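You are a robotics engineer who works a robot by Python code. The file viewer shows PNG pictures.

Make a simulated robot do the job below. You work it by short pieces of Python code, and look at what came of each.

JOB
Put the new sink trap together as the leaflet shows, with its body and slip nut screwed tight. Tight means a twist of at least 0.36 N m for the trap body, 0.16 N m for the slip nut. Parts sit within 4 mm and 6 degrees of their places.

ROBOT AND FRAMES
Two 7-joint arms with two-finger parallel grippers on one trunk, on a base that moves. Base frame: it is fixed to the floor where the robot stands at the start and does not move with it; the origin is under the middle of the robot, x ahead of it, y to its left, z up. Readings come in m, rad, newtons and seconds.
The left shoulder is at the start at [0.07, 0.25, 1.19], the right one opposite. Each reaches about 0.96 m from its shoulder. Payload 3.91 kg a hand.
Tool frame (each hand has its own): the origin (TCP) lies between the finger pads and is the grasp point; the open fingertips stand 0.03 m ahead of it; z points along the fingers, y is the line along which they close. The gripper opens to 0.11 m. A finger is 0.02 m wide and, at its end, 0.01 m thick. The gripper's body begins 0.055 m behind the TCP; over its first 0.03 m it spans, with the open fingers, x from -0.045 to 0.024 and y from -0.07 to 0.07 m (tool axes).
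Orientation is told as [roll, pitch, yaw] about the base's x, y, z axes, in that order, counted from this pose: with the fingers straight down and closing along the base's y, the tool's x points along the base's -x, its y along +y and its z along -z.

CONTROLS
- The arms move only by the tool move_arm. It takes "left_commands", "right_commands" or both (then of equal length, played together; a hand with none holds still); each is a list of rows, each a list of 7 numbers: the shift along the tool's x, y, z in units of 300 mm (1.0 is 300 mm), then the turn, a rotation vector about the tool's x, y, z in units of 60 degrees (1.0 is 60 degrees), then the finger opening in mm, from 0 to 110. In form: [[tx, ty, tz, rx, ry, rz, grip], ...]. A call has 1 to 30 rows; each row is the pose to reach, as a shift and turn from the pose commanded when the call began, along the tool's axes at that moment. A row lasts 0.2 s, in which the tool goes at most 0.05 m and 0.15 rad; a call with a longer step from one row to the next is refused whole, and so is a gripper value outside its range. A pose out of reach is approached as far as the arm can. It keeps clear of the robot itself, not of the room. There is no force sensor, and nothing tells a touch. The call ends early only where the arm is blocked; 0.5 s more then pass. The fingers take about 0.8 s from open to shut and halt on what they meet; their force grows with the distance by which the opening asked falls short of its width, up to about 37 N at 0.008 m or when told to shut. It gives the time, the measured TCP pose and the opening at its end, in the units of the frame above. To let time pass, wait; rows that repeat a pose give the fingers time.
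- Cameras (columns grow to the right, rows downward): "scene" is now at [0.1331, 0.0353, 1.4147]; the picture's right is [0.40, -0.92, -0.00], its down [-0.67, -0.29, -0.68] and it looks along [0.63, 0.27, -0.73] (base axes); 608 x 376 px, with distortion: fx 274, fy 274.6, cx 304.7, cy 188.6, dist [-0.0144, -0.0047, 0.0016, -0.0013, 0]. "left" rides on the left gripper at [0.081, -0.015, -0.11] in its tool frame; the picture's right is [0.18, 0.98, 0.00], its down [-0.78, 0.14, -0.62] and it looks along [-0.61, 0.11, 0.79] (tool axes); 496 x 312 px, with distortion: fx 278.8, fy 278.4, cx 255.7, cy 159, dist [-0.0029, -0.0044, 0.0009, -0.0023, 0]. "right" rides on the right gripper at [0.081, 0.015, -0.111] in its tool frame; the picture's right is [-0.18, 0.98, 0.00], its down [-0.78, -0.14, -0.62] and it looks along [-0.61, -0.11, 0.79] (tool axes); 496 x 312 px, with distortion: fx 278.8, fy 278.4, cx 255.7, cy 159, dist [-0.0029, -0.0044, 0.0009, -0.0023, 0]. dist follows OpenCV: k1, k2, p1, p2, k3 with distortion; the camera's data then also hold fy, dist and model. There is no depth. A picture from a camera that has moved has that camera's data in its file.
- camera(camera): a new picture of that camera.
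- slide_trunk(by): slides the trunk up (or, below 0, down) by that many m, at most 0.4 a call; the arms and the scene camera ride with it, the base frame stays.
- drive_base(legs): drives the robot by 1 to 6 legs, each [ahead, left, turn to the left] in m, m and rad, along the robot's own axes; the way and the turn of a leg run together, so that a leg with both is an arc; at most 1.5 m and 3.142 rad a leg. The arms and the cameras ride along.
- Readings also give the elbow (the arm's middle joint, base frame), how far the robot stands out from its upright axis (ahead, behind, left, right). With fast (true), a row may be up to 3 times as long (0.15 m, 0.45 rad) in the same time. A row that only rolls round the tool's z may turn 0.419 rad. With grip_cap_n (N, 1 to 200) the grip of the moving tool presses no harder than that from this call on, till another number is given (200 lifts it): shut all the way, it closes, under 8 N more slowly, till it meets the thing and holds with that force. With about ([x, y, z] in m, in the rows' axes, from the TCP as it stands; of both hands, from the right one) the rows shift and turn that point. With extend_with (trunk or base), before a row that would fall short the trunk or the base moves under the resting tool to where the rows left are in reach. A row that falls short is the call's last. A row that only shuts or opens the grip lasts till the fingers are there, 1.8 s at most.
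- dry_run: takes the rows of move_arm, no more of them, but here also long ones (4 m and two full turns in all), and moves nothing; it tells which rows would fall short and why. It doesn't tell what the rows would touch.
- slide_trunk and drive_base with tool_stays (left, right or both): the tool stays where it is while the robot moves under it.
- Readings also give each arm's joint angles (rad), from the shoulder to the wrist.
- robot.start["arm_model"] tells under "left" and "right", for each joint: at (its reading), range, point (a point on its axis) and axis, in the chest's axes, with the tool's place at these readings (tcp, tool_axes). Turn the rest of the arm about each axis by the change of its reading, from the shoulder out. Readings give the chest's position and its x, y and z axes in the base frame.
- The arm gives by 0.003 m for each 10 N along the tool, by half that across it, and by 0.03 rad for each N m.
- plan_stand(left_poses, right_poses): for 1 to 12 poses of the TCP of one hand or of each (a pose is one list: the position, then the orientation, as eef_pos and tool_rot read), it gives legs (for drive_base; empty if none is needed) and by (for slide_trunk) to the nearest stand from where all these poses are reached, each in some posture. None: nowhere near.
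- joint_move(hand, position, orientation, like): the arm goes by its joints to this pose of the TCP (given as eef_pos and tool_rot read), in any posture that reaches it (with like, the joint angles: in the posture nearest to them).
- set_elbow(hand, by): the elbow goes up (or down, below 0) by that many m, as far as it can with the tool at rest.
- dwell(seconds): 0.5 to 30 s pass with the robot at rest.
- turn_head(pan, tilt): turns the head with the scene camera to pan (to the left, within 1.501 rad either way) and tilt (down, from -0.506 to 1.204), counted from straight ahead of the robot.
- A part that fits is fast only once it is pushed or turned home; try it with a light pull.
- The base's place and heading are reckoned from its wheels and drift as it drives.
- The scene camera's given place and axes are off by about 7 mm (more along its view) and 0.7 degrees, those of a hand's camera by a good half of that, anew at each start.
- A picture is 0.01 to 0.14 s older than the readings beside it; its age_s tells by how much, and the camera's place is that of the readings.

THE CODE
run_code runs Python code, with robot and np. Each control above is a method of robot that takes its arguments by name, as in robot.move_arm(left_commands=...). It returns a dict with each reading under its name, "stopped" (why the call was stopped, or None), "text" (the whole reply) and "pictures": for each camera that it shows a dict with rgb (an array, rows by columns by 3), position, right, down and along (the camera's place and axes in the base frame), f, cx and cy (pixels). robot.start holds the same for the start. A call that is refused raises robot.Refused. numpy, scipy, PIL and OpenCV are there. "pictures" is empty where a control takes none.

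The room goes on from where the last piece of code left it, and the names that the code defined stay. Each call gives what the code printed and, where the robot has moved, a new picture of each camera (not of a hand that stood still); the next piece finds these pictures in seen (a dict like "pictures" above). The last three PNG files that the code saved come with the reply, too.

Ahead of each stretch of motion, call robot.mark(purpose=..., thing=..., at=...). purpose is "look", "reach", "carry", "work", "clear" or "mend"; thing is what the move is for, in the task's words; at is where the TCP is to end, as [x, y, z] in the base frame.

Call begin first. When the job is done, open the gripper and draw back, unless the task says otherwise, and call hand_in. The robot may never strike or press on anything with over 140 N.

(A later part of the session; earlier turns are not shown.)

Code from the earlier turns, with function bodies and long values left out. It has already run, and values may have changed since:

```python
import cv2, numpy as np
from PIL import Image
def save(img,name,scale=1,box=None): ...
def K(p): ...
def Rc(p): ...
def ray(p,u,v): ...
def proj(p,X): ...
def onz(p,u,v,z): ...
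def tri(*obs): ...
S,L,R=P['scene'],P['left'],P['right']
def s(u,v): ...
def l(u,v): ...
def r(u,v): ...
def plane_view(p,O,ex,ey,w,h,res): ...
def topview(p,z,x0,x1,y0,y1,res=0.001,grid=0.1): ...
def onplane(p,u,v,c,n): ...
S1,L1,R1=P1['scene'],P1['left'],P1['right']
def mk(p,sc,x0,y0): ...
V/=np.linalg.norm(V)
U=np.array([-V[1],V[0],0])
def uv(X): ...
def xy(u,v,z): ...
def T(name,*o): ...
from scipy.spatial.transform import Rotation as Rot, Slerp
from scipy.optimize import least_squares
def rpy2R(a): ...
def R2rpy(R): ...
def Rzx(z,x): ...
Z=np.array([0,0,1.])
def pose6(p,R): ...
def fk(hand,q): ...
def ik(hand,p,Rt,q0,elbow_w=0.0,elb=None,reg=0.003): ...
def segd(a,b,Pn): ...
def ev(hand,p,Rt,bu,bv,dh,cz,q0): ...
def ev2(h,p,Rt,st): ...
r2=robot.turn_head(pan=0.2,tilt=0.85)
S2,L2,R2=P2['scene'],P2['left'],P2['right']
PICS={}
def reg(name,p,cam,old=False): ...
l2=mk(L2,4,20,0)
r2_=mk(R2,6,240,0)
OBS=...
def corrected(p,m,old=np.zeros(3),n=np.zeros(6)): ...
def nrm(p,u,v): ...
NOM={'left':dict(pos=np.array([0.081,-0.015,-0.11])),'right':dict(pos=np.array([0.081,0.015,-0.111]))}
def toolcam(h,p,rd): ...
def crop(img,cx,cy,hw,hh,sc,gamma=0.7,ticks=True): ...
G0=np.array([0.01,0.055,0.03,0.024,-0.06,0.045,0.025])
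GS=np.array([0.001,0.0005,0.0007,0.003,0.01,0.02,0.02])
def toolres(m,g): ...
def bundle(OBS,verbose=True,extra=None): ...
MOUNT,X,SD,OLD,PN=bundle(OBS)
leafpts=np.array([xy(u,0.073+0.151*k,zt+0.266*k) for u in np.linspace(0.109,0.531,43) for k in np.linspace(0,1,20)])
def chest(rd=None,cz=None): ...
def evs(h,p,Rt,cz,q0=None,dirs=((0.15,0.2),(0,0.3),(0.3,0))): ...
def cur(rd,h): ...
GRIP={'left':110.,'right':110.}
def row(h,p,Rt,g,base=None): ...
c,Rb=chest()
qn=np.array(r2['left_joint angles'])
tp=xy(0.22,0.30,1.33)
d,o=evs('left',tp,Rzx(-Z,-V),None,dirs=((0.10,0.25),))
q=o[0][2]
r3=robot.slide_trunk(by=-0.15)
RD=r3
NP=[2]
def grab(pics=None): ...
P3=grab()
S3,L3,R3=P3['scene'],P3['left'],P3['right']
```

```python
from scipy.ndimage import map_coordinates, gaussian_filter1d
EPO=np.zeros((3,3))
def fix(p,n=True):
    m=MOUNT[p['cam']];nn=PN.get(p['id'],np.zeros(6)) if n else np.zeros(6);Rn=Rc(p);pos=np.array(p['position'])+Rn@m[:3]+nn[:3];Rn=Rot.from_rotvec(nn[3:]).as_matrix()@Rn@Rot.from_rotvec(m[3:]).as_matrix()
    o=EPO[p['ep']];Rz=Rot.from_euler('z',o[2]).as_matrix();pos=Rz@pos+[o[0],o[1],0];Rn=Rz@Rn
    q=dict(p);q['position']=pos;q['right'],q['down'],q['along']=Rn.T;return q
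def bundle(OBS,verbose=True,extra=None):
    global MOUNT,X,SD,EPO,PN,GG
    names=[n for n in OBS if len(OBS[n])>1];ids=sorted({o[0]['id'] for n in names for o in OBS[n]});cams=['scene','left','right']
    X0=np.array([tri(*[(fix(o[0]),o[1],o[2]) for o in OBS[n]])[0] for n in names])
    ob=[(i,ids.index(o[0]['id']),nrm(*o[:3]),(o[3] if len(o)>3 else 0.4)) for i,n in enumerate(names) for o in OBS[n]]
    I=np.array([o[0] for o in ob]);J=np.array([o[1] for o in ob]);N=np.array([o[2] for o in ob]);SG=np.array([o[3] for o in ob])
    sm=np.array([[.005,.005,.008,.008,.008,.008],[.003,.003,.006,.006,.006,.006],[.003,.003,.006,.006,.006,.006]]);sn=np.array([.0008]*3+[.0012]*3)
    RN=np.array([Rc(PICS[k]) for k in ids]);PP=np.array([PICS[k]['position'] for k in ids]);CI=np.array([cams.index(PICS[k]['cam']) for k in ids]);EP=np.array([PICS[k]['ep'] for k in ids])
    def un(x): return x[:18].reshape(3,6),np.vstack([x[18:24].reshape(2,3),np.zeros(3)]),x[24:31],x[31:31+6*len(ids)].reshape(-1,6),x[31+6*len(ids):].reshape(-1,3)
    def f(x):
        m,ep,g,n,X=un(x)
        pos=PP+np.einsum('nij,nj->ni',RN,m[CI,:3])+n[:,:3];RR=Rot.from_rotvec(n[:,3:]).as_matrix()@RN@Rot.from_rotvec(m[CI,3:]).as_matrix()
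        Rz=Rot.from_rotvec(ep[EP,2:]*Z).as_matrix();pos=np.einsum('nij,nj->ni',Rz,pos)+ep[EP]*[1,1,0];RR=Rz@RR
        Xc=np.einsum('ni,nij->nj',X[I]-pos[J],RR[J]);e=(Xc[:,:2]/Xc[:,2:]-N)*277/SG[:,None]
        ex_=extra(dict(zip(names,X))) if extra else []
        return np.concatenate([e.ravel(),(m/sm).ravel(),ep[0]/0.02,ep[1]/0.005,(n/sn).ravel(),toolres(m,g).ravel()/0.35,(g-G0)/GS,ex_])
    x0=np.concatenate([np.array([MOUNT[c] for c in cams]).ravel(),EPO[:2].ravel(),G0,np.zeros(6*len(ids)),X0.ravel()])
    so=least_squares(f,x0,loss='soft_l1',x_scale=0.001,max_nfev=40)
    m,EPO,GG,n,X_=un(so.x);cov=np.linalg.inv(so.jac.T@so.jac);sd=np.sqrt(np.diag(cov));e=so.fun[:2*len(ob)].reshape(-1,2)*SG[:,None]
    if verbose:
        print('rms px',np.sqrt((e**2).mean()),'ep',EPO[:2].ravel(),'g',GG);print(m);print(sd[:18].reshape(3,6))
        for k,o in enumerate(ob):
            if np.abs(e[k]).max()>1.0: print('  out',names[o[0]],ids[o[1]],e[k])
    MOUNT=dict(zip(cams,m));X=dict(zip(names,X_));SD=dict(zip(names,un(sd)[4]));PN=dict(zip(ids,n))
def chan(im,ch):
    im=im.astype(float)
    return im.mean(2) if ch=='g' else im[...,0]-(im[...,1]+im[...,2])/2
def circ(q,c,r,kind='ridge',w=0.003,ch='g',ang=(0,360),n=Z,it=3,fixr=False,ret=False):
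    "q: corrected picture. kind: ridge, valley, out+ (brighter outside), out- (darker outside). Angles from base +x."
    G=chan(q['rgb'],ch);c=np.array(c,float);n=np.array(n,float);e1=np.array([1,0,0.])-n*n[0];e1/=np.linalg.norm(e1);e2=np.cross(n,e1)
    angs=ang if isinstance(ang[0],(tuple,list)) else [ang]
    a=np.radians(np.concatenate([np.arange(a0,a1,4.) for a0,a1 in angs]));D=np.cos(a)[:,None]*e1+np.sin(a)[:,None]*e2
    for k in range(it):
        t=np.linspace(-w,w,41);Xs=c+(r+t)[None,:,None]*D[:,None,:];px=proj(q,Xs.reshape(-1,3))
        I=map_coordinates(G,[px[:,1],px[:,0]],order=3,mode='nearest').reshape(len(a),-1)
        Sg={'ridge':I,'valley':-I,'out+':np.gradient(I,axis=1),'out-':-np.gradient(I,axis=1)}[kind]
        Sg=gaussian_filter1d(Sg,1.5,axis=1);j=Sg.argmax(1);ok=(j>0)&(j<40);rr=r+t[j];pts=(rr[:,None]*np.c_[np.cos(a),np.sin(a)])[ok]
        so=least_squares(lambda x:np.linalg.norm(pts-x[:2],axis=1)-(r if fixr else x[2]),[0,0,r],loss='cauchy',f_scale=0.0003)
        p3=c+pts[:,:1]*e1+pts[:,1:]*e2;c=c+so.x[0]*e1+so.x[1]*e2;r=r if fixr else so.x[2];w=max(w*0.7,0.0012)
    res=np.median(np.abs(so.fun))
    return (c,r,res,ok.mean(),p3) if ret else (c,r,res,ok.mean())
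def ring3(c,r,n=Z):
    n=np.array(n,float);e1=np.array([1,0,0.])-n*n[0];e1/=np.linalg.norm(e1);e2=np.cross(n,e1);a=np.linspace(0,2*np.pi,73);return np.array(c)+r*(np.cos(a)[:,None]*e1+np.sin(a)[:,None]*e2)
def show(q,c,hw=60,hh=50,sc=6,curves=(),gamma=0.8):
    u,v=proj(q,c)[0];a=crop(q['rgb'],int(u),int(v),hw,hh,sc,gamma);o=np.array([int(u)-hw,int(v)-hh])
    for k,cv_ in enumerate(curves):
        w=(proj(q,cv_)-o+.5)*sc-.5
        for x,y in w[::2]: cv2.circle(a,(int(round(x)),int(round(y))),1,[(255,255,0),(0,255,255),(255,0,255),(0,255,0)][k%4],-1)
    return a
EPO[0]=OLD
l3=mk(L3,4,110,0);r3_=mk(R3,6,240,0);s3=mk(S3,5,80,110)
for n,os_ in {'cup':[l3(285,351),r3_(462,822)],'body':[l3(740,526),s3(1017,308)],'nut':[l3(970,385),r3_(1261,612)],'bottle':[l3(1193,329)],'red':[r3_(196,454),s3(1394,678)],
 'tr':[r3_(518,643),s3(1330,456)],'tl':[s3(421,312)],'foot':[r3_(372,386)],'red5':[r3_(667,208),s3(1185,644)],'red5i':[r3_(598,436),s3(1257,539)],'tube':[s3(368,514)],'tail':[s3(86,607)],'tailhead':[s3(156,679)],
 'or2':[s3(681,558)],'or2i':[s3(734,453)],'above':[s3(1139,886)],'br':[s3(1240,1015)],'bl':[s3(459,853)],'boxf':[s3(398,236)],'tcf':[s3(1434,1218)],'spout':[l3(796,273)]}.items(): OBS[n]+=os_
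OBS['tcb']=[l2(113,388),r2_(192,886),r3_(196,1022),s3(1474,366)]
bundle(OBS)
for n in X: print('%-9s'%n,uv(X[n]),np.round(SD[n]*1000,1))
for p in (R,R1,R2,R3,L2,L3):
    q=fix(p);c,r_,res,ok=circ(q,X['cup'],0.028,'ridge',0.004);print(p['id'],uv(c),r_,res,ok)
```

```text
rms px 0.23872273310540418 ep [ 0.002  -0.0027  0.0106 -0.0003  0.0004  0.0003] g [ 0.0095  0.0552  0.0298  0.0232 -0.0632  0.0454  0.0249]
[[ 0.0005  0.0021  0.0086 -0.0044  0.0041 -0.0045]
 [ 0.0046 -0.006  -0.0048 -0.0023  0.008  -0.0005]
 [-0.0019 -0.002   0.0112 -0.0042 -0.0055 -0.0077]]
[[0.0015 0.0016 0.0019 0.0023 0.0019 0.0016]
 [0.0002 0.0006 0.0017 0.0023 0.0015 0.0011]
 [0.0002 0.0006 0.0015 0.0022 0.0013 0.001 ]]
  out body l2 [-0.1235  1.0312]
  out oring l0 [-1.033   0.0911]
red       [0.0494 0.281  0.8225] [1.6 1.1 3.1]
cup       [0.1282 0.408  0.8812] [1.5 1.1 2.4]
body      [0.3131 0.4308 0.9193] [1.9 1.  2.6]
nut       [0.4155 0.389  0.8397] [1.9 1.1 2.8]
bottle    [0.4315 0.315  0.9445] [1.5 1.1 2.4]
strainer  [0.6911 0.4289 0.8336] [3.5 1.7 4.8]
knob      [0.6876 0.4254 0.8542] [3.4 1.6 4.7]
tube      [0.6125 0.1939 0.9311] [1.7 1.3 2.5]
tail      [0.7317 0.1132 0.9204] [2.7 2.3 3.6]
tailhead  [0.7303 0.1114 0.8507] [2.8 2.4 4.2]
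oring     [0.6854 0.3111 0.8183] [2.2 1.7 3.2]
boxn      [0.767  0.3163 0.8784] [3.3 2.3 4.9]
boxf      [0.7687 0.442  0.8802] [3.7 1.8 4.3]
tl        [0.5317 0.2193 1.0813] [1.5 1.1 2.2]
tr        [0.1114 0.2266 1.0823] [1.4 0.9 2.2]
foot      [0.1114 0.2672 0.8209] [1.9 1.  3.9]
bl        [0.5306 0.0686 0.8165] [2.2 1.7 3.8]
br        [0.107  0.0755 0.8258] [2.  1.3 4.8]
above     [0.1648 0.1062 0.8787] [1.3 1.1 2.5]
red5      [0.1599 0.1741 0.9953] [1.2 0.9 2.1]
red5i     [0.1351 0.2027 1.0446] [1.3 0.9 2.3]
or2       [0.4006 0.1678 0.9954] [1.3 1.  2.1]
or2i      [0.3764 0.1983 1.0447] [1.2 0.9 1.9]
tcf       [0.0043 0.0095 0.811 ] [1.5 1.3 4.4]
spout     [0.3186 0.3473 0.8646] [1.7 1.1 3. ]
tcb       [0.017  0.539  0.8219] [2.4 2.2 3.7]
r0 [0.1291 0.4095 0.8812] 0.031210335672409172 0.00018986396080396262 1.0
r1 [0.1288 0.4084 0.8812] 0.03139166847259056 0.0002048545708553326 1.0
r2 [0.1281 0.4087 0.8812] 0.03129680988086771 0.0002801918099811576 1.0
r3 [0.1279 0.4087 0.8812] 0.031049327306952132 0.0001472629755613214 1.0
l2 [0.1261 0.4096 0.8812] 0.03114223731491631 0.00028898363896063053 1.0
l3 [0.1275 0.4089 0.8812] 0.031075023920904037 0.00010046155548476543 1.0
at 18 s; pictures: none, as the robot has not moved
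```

```python
zt=0.817
q=fix(L3);qr=fix(R3)
cc=circ(q,X['cup'],0.031)[0];cb,rb,_,_=circ(q,X['body'],0.022,'ridge');print('body',uv(cb),rb)
print('body in',circ(q,cb,0.018,'out+'));print('nut out',circ(q,X['nut'],0.029,'out-'));print('nut in',circ(q,X['nut'],0.018,'out+'))
print('red',circ(qr,X['red'],0.022,'ridge',ch='r'),circ(qr,X['red'],0.025,'out-',ch='r'),circ(qr,X['red'],0.019,'out+',ch='r'))
print('oring',circ(fix(L2),X['oring'],0.035,'valley',0.005),circ(fix(L1),X['oring'],0.035,'valley',0.005))
print('tube',circ(fix(L),X['tube'],0.015,'ridge'),circ(fix(L2),X['tube'],0.015,'ridge'))
print('tail',circ(fix(L1),X['tail'],0.017,'ridge'),circ(fix(L1),X['tailhead'],0.043,'out-',0.006))
print('strainer',circ(fix(L3),X['strainer'],0.037,'ridge',0.006),circ(fix(L1),X['strainer'],0.037,'ridge',0.006))
at=lambda c,z:np.array([c[0],c[1],z])
a=show(q,cc,38,42,9,[ring3(cc,0.0325),ring3(at(cc,zt+0.045),0.038),ring3(at(cc,zt),0.038)])
b=show(q,cb-[0,0,0.05],38,42,9,[ring3(cb,0.024),ring3(at(cb,zt+0.075),0.034),ring3(at(cb,zt),0.038)])
c_=show(qr,cc,38,42,9,[ring3(cc,0.0325),ring3(at(cc,zt+0.045),0.038),ring3(at(cc,zt),0.038)])
d=show(fix(R),cc-[0,0,0.02],38,42,9,[ring3(cc,0.0325),ring3(at(cc,zt+0.045),0.038),ring3(at(cc,zt),0.038)])
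Image.fromarray(np.vstack([np.hstack([a,b]),np.hstack([c_,d])])).save('a.png')
```

```text
body [0.3118 0.4288 0.9193] 0.02268257759373546
body in (array([0.8123, 0.1552, 0.9193]), np.float64(0.02036247740118808), np.float64(0.00014268441570636052), np.float64(0.9777777777777777))
nut out (array([0.8292, 0.2648, 0.8397]), np.float64(0.03047600101322399), np.float64(0.00016015236871487828), np.float64(0.9888888888888889))
nut in (array([0.8278, 0.2643, 0.8397]), np.float64(0.02015999576577553), np.float64(0.00021750666521177034), np.float64(0.9555555555555556))
red (array([ 0.5549, -0.0026,  0.8225]), np.float64(0.02176861820714305), np.float64(7.375832282204356e-05), np.float64(1.0)) (array([ 0.5551, -0.0028,  0.8225]), np.float64(0.0247117417811114), np.float64(7.916252503487216e-05), np.float64(1.0)) (array([ 0.5546, -0.0025,  0.8225]), np.float64(0.01882429561807057), np.float64(0.00021545472224839338), np.float64(1.0))
oring (array([0.8925, 0.5371, 0.8183]), np.float64(0.0359539694277819), np.float64(0.00012055853314752243), np.float64(1.0)) (array([0.8925, 0.537 , 0.8183]), np.float64(0.03599193504038172), np.float64(0.00012993149938599416), np.float64(1.0))
tube (array([0.7533, 0.5321, 0.9311]), np.float64(0.01658694123476688), np.float64(8.193715712063142e-05), np.float64(1.0)) (array([0.7532, 0.5322, 0.9311]), np.float64(0.016591342466930177), np.float64(8.148433256873963e-05), np.float64(1.0))
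tail (array([0.7391, 0.6753, 0.9204]), np.float64(0.01839041493050534), np.float64(0.00029024115198518496), np.float64(1.0)) (array([0.7398, 0.6754, 0.8507]), np.float64(0.04659970339096644), np.float64(0.00025886021238897064), np.float64(0.9555555555555556))
strainer (array([1.0018, 0.4926, 0.8336]), np.float64(0.040951107384677436), np.float64(0.00014803245288449313), np.float64(0.8777777777777778)) (array([1.0014, 0.4854, 0.8336]), np.float64(0.04111825649088764), np.float64(0.0002922727370673235), np.float64(1.0))
at 18 s; pictures: a.png
```

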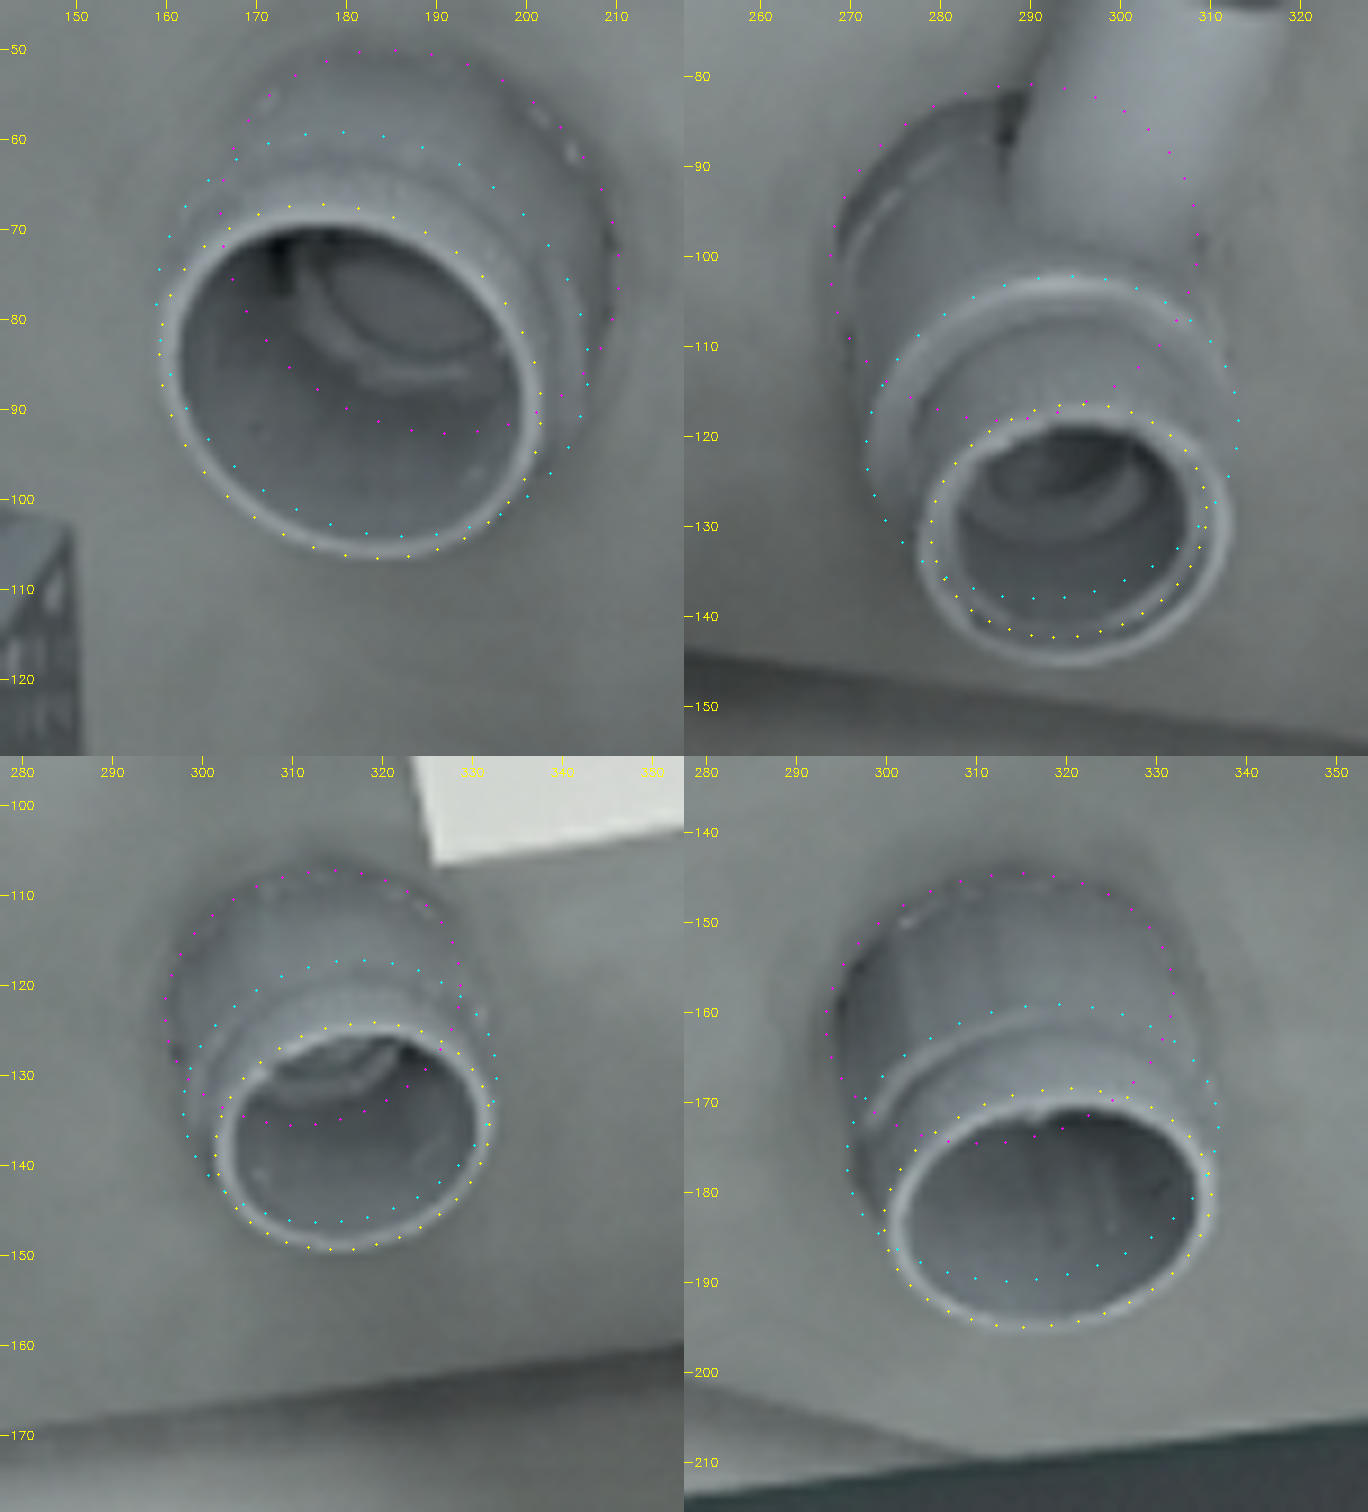

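```python
def boxedges(x0,x1,y0,y1,z0,z1):
    E=[]
    for y in (y0,y1):
        for z in (z0,z1): E.append(np.linspace([x0,y,z],[x1,y,z],2))
    for x in (x0,x1):
        for z in (z0,z1): E.append(np.linspace([x,y0,z],[x,y1,z],2))
        for y in (y0,y1): E.append(np.linspace([x,y,z0],[x,y,z1],2))
    return E
def handview(p,rd,h,hw,hh,sc):
    q=dict(p);q['ep']=2;q=fix(q,False);t,Rt=cur(rd,h);c=t+Rt@[0.02,0,-0.09];u,v=proj(q,c)[0];a=crop(q['rgb'],int(u),int(v),hw,hh,sc);o=np.array([int(u)-hw,int(v)-hh])
    for bx,col in (((-.045,.024,-.07,.07,-.085,-.055),(255,255,0)),((-.03,.03,-.058,.058,-.115,-.085),(255,0,255)),((.075,.11,(-.015 if h=='left' else .015)-.018,(-.015 if h=='left' else .015)+.018,-.14,-.10),(255,0,0))):
        for e in boxedges(*bx):
            w=(proj(q,e@Rt.T+t)-o+.5)*sc-.5;cv2.line(a,tuple(np.round(w[0]).astype(int)),tuple(np.round(w[1]).astype(int)),col,1)
    return a
Image.fromarray(np.hstack([handview(S,robot.start,'left',75,75,5),handview(S,robot.start,'right',125,125,3)])).save('a.png')
Image.fromarray(np.hstack([handview(S3,r3,'left',75,75,5),handview(S3,r3,'right',125,125,3)])).save('b.png')
```

```text
at 18 s; pictures: a.png, b.png
```

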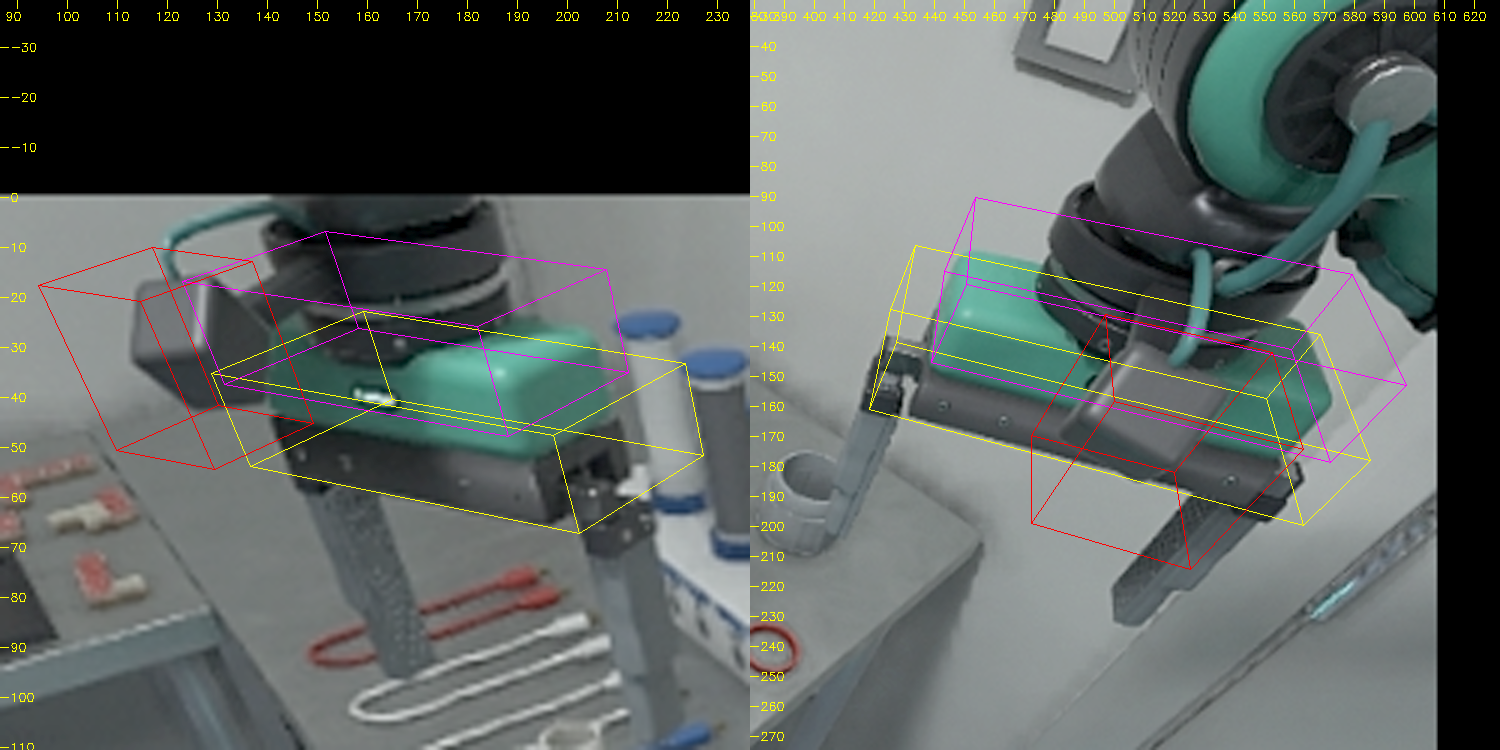

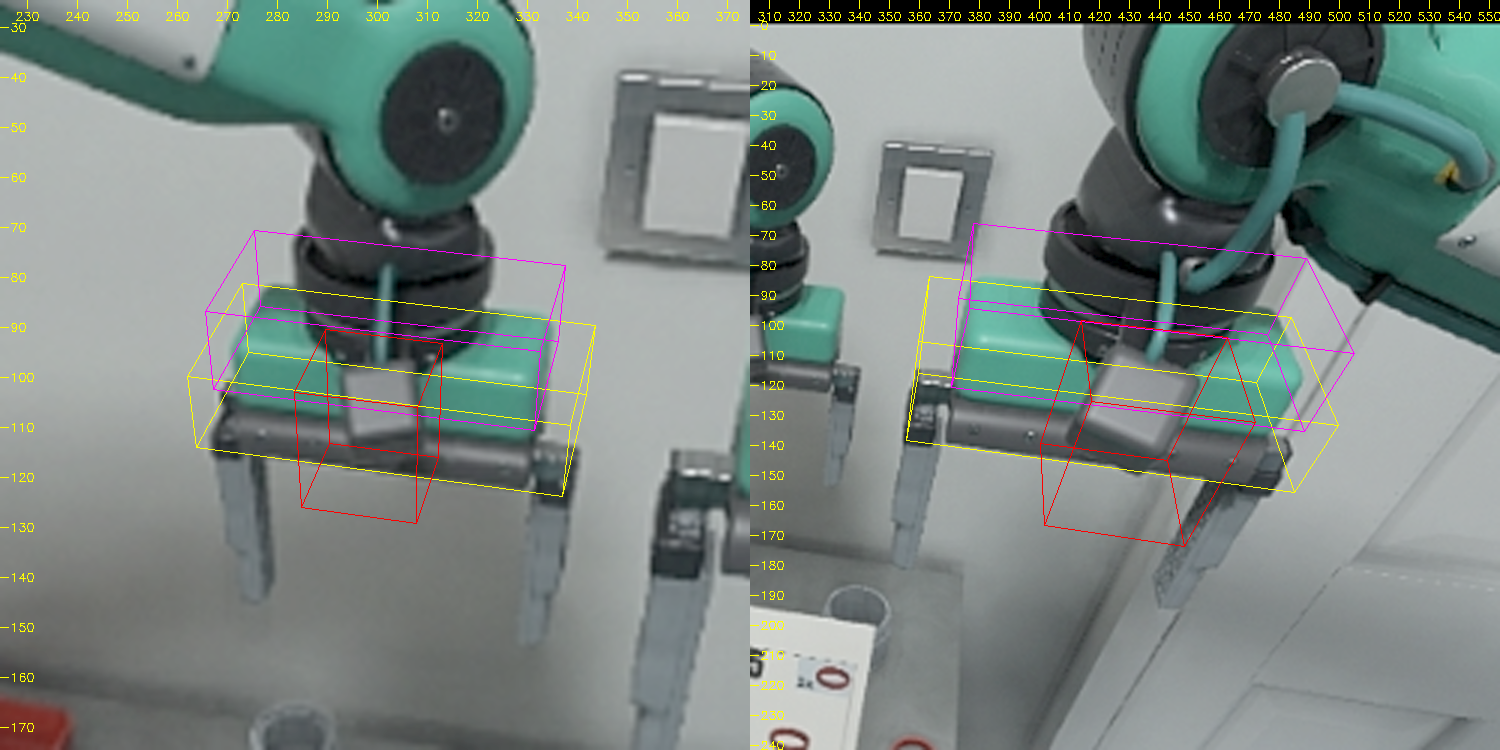

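```python
RDN=Rzx(-Z,-V)
CMD={'left':(xy(0.22,0.30,1.18),RDN.copy()),'right':(np.array([0.4271,0.0659,1.283]),rpy2R([-0.002,0.003,-0.494]))}
LOG=[]
def dense(h,wps,blend=0.04,vmax=0.04,wmax=0.13):
    pts=[(CMD[h][0],CMD[h][1],GRIP[h])]
    for w in wps: pts.append((np.array(w[0],float) if w[0] is not None else pts[-1][0],w[1] if len(w)>1 and w[1] is not None else pts[-1][1],w[2] if len(w)>2 and w[2] is not None else pts[-1][2]))
    seg=[max(np.linalg.norm(b[0]-a[0])/vmax,Rot.from_matrix(a[1].T@b[1]).magnitude()/wmax,1e-3) for a,b in zip(pts,pts[1:])]
    T_=np.r_[0,np.cumsum(seg)];Pp=np.array([p[0] for p in pts]);sl=Slerp(T_,Rot.from_matrix([p[1] for p in pts]));Gs=[p[2] for p in pts]
    def pos(t):
        p=np.array([np.interp(t,T_,Pp[:,k]) for k in range(3)])
        for i in range(1,len(pts)-1):
            b=min(blend/vmax,seg[i-1]/2,seg[i]/2)
            if abs(t-T_[i])<b:
                v0=(Pp[i]-Pp[i-1])/seg[i-1];v1=(Pp[i+1]-Pp[i])/seg[i];x=t-T_[i]+b;p=Pp[i]-v0*b+v0*x+(v1-v0)*x*x/(4*b)
        return p
    return T_[-1],lambda f:(pos(f*T_[-1]),sl(min(f*T_[-1],T_[-1])).as_matrix(),float(np.interp(f*T_[-1],T_,Gs)))
def profile(n_len):
    for n in range(1,200):
        w=np.array([min(1,(i+0.8)/2.2,(n-i-0.4)/2.4) for i in range(n)])
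        if w.sum()>=n_len: return np.cumsum(w)/w.sum()
def report(r,hands=('left','right')):
    if r['stopped']: print('STOPPED',r['stopped'])
    for h in hands:
        p,Rt=cur(r,h);e=p-CMD[h][0];er=Rot.from_matrix(Rt@CMD[h][1].T).as_rotvec()
        print(h,'uvz',uv(p),'err mm',np.round([e@U*1e3,e@V*1e3,e[2]*1e3],1),'rot mrad',np.round([er@U*1e3,er@V*1e3,er[2]*1e3],0),'grip',r[h+'_grip_width'],'q',np.round(r[h+'_joint angles'],2))
        w=p-0.19*Rt[:,2];print('   elbow',uv(r[h+'_elbow']),'forearm-leaflet',round(segd(np.array(r[h+'_elbow']),w,leafpts),3),'chest z',r['chest position'][2])
def send(paths,dry=False,quiet=False,**kw):
    global RD
    n=len(next(iter(paths.values())))
    if dry:
        k=np.unique(np.linspace(0,n-1,min(n,30)).astype(int))
        t=robot.dry_run(**{h+'_commands':[row(h,*pp[i]) for i in k] for h,pp in paths.items()})['text'];print('DRY',n,'rows:',t);return t
    for i0 in range(0,n,30):
        r=robot.move_arm(**{h+'_commands':[row(h,*a) for a in pp[i0:i0+30]] for h,pp in paths.items()},**kw)
        for h,pp in paths.items(): a=pp[i0:i0+30][-1];CMD[h]=(a[0],a[1]);GRIP[h]=a[2]
        RD=r;LOG.append((dict(CMD),{k:v for k,v in r.items() if k!='pictures'}))
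        if r['stopped'] or 'short' in r['text']: print(r['text']);break
    if not quiet: report(r,paths.keys())
    return r
def go(left=None,right=None,vmax=0.04,wmax=0.13,blend=0.04,dry=False,**kw):
    D={h:dense(h,w,blend,vmax,wmax) for h,w in (('left',left),('right',right)) if w}
    fr=profile(max(d[0] for d in D.values()))
    return send({h:[d[1](f) for f in fr] for h,d in D.items()},dry=dry,**kw)
def grip(h,g,**kw): return send({h:[(CMD[h][0],CMD[h][1],g)]},**kw)
red=X['red'].copy()
wp=[(xy(0.04,0.281,1.15),RDN,90),(at(red,zt+0.10),RDN,70)]
go(right=wp,dry=True)
robot.mark(purpose="reach",thing="red washer (lies in the work spot)",at=list(at(red,zt+0.031)))
r=go(right=wp)
```

```text
DRY 13 rows: every row is in reach
right uvz [0.0502 0.2824 0.9152] err mm [ 0.8  1.4 -1.8] rot mrad [-0. -2.  2.] grip 0.0698 q [ 1.23  0.41 -1.67  1.59 -1.9   1.35 -1.9 ]
   elbow [-0.2816  0.1467  1.1956] forearm-leaflet 0.086 chest z 1.3227
at 22 s; pictures: scene, right
```

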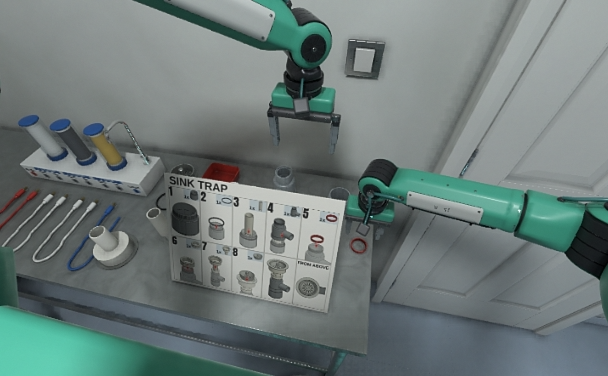

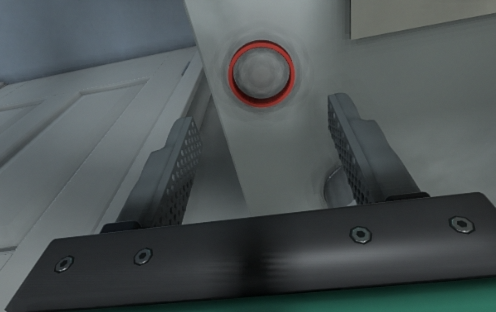

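```python
P4=grab();R4=P4['right'];q=fix(R4)
c1,r1o,res,ok=circ(q,at(red,zt+0.007),0.0235,'out-',ch='r');print(uv(c1),r1o,res)
Image.fromarray(np.hstack([show(q,c1,45,45,9,[]),crop(R4['rgb'],350,40,35,45,9)])).save('a.png')
Image.fromarray(show(q,c1,45,45,14,[ring3(c1,0.0235),ring3(at(c1,zt),0.0235),ring3(c1,0.0195),ring3(at(c1,zt),0.0195)])).save('b.png')
```

```text
[0.0501 0.2825 0.824 ] 0.023712765819292533 8.383434802637126e-05
at 22 s; pictures: a.png, b.png
```

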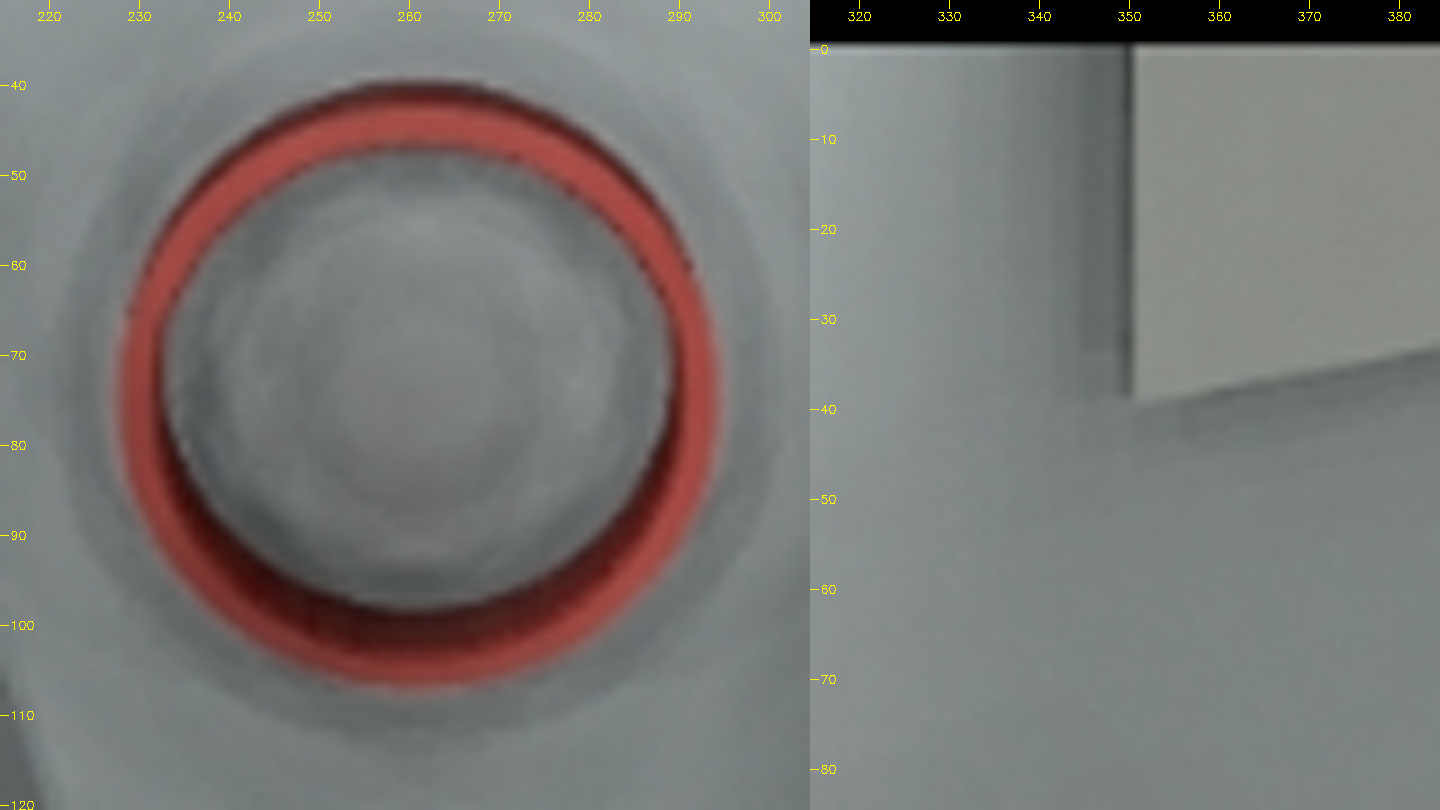

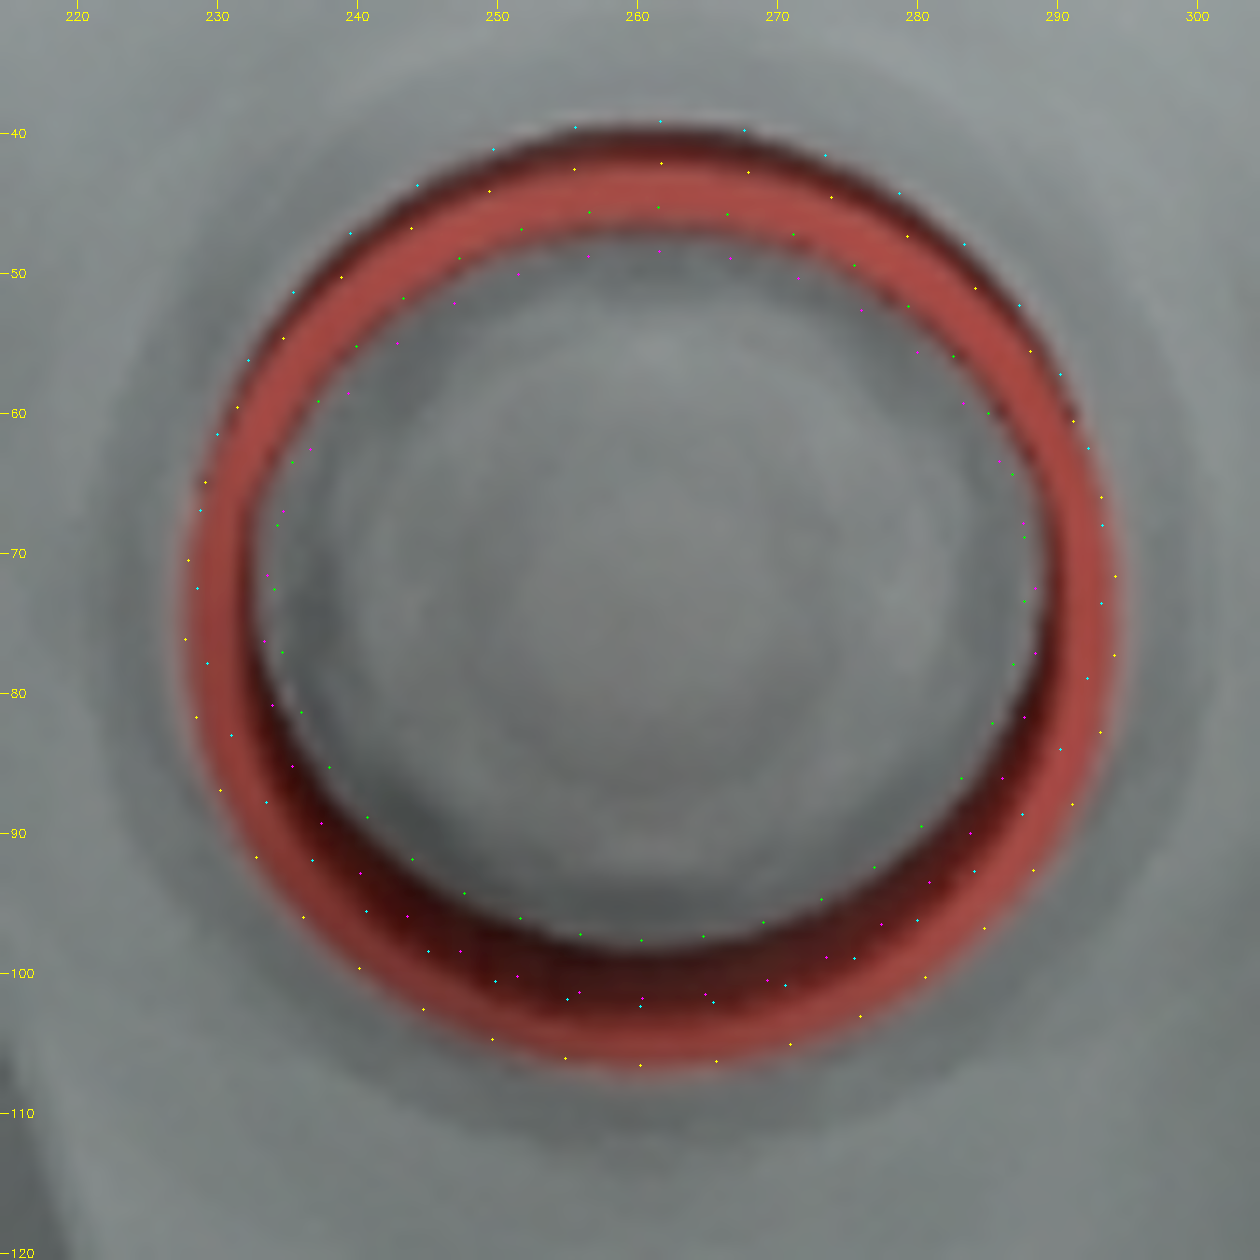

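```python
def cobs(p,c,r,sig=0.25,**kw):
    q=fix(p);c2,r2__,res,ok=circ(q,c,r,**kw);u,v=proj(q,c2)[0];return (p,u,v,sig),c2,r2__,res
OBS['red']=[]
for p in (R,R1,R2,R3,R4,S,S1,S2,S3):
    o,c2,rr,res=cobs(p,at(c1,0.8245),0.022,sig=0.25 if p['cam']!='scene' else 0.4,kind='ridge',ch='r',w=0.004);OBS['red'].append(o);print(p['id'],uv(c2),round(rr,5),round(res,5))
OBS['cup']=[o for o in OBS['cup'] if o[0]['cam']=='scene']+[cobs(p,X['cup'],0.031)[0] for p in (R,R1,R2,R3,L2,L3)]
OBS['foot'].append((R4,350.3,39.2))
bundle(OBS)
for n in ('red','cup','foot','oring','br','bl','nut'): print('%-9s'%n,uv(X[n]),np.round(SD[n]*1000,1))
```

```text
r0 [0.0495 0.281  0.8245] 0.02176 9e-05
r1 [0.0496 0.2806 0.8245] 0.02169 0.0001
r2 [0.0495 0.2806 0.8245] 0.0217 9e-05
r3 [0.0491 0.2806 0.8245] 0.02168 9e-05
r4 [0.0501 0.2822 0.8245] 0.02208 2e-05
s0 [0.0489 0.2802 0.8245] 0.0215 0.00011
s1 [0.049  0.28   0.8245] 0.0215 0.0001
s2 [0.0494 0.2798 0.8245] 0.02139 0.0001
s3 [0.0499 0.2801 0.8245] 0.02164 0.00019
rms px 0.23420033015377728 ep [ 0.0026 -0.0031  0.0111 -0.0001  0.0004  0.0004] g [ 0.0095  0.0552  0.0298  0.0233 -0.0633  0.0453  0.0249]
[[ 0.0001  0.0022  0.0085 -0.0038  0.0045 -0.0054]
 [ 0.0046 -0.0061 -0.0048 -0.0027  0.0078 -0.0004]
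 [-0.002  -0.0021  0.0112 -0.0047 -0.0051 -0.0079]]
[[0.0014 0.0016 0.0019 0.0022 0.0019 0.0016]
 [0.0002 0.0006 0.0016 0.002  0.0014 0.0011]
 [0.0002 0.0006 0.0015 0.0019 0.0012 0.001 ]]
  out body l2 [-0.1882  1.1932]
  out oring l0 [-1.0257  0.1157]
red       [0.0498 0.2814 0.825 ] [1.2 0.9 2.4]
cup       [0.1283 0.4079 0.8841] [1.3 0.9 2.1]
foot      [0.1117 0.2675 0.8218] [1.6 0.8 3.4]
oring     [0.6854 0.3111 0.8191] [2.1 1.6 3. ]
br        [0.107  0.0761 0.8264] [1.9 1.2 4.8]
bl        [0.5307 0.069  0.8167] [2.1 1.6 3.7]
nut       [0.4157 0.3892 0.8404] [1.8 1.  2.6]
at 22 s; pictures: none, as the robot has not moved
```

```python
red=X['red'].copy()
r=go(right=[(at(red,0.8505)-0.0005*V,RDN,62)],vmax=0.025)
r=grip('right',0,grip_cap_n=15)
```

```text
right uvz [0.049  0.2827 0.8504] err mm [-0.8  1.9 -0.1] rot mrad [-0. -1.  0.] grip 0.0622 q [ 1.15  0.37 -1.71  1.48 -1.96  1.25 -1.93]
   elbow [-0.2716  0.1369  1.1661] forearm-leaflet 0.093 chest z 1.3227
right uvz [0.0489 0.2828 0.8504] err mm [-0.9  1.9 -0.1] rot mrad [-0. -1.  0.] grip 0.046 q [ 1.15  0.37 -1.71  1.48 -1.96  1.25 -1.93]
   elbow [-0.2687  0.1362  1.1664] forearm-leaflet 0.093 chest z 1.3227
at 25 s; pictures: scene, right
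```

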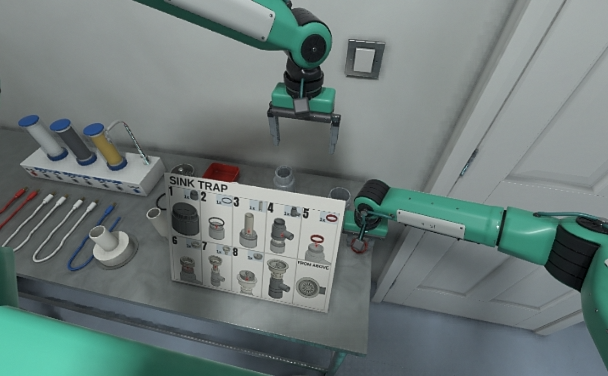

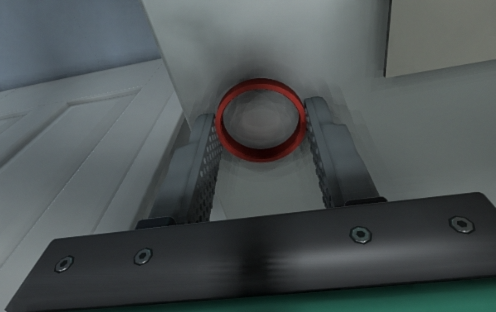

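```python
def tcam(p):
    h=p['cam'];m=MOUNT[h];q=dict(p);q['position']=NOM[h]['pos']+NOM[h]['R']@m[:3];q['right'],q['down'],q['along']=(NOM[h]['R']@Rot.from_rotvec(m[3:]).as_matrix()).T;return q
P5=grab();R5=P5['right'];qt=tcam(R5)
for z in (0.022,0.024,0.026,0.028):
    print(z,circ(qt,[0,0,z],0.022,'ridge',ch='r',w=0.004))
q=fix(R5);print(circ(q,red,0.022,'ridge',ch='r',w=0.004))
cw=circ(qt,[0,0,0.025],0.022,'ridge',ch='r',w=0.004)[0]
fing=lambda w:[np.linspace([0.0095,s_*w/2,0.03],[-0.0095,s_*w/2,0.03],20) for s_ in (-1,1)]
Image.fromarray(show(qt,cw,70,60,10,[ring3(cw,0.0238),ring3(cw+[0,0,0.008],0.0207)]+fing(0.046),gamma=0.6)).save('a.png')
OBS['foot'].append((R5,385.6,77.3))
Image.fromarray(crop(R5['rgb'],386,76,15,15,16)).save('b.png')
```

```text
0.022 (array([ 0.0018, -0.0001,  0.022 ]), np.float64(0.021836681030683428), np.float64(9.680038936651057e-05), np.float64(1.0))
0.024 (array([ 0.0006, -0.0003,  0.024 ]), np.float64(0.02219121107701289), np.float64(9.896089404807205e-05), np.float64(1.0))
0.026 (array([-0.0006, -0.0005,  0.026 ]), np.float64(0.022548274531277217), np.float64(0.00010061113900413851), np.float64(1.0))
0.028 (array([-0.0018, -0.0007,  0.028 ]), np.float64(0.022907830891850132), np.float64(9.452490966122169e-05), np.float64(1.0))
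(array([ 0.5567, -0.0035,  0.825 ]), np.float64(0.02218289744880759), np.float64(8.770364821788536e-05), np.float64(1.0))
at 25 s; pictures: a.png, b.png
```

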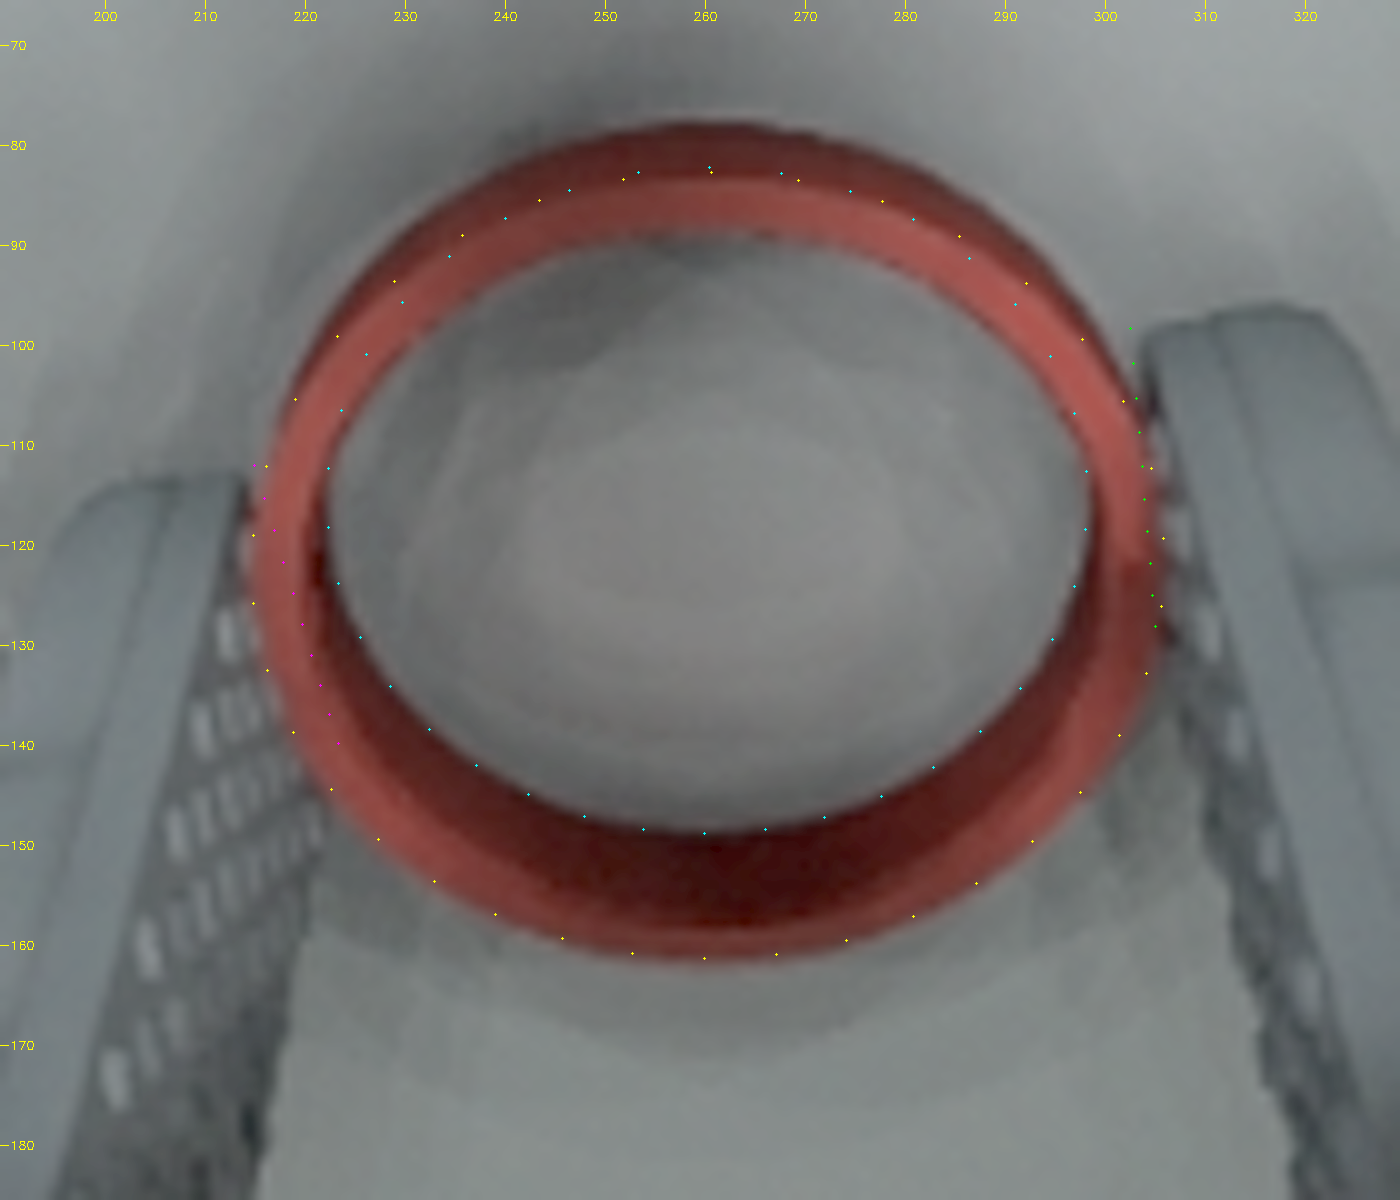

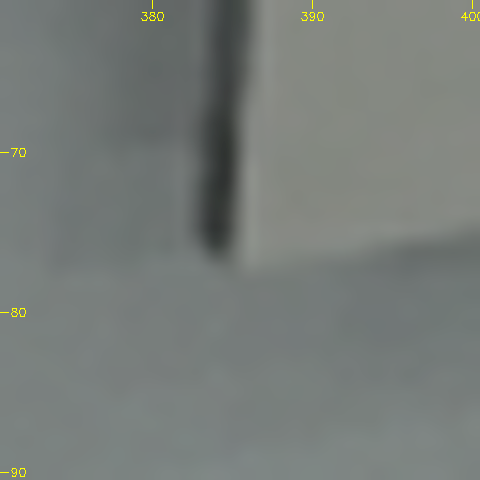

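```python
zt=0.818
cup=X['cup'].copy()
WP=xy(0.056,0.068,0.8505)
wr=[(xy(0.04,0.275,0.885),),(xy(0.025,0.2,0.89),),(at(WP,0.885),),(WP,)]
wl=[(at(cup,1.12),RDN,100),(at(cup,0.97),RDN,90)]
go(left=wl,right=wr,dry=True)
robot.mark(purpose="carry",thing="red washer out of the work spot",at=list(WP))
r=go(left=wl,right=wr,vmax=0.03,blend=0.02)
```

```text
DRY 10 rows: every row is in reach
left uvz [0.1264 0.4074 0.9689] err mm [-1.9 -0.5 -1.1] rot mrad [ 3.  4. -1.] grip 0.0907 q [ 1.62  0.08 -2.16  1.09  1.91 -1.08  0.9 ]
   elbow [0.371  0.1821 1.3269] forearm-leaflet 0.172 chest z 1.3225
right uvz [0.0562 0.0697 0.8512] err mm [0.2 1.7 0.7] rot mrad [3. 1. 0.] grip 0.0457 q [ 1.03  0.46 -1.84  2.02 -2.25  1.37 -1.42]
   elbow [-0.3015  0.1035  1.1277] forearm-leaflet 0.126 chest z 1.3225
at 29 s; pictures: scene, right, left
```

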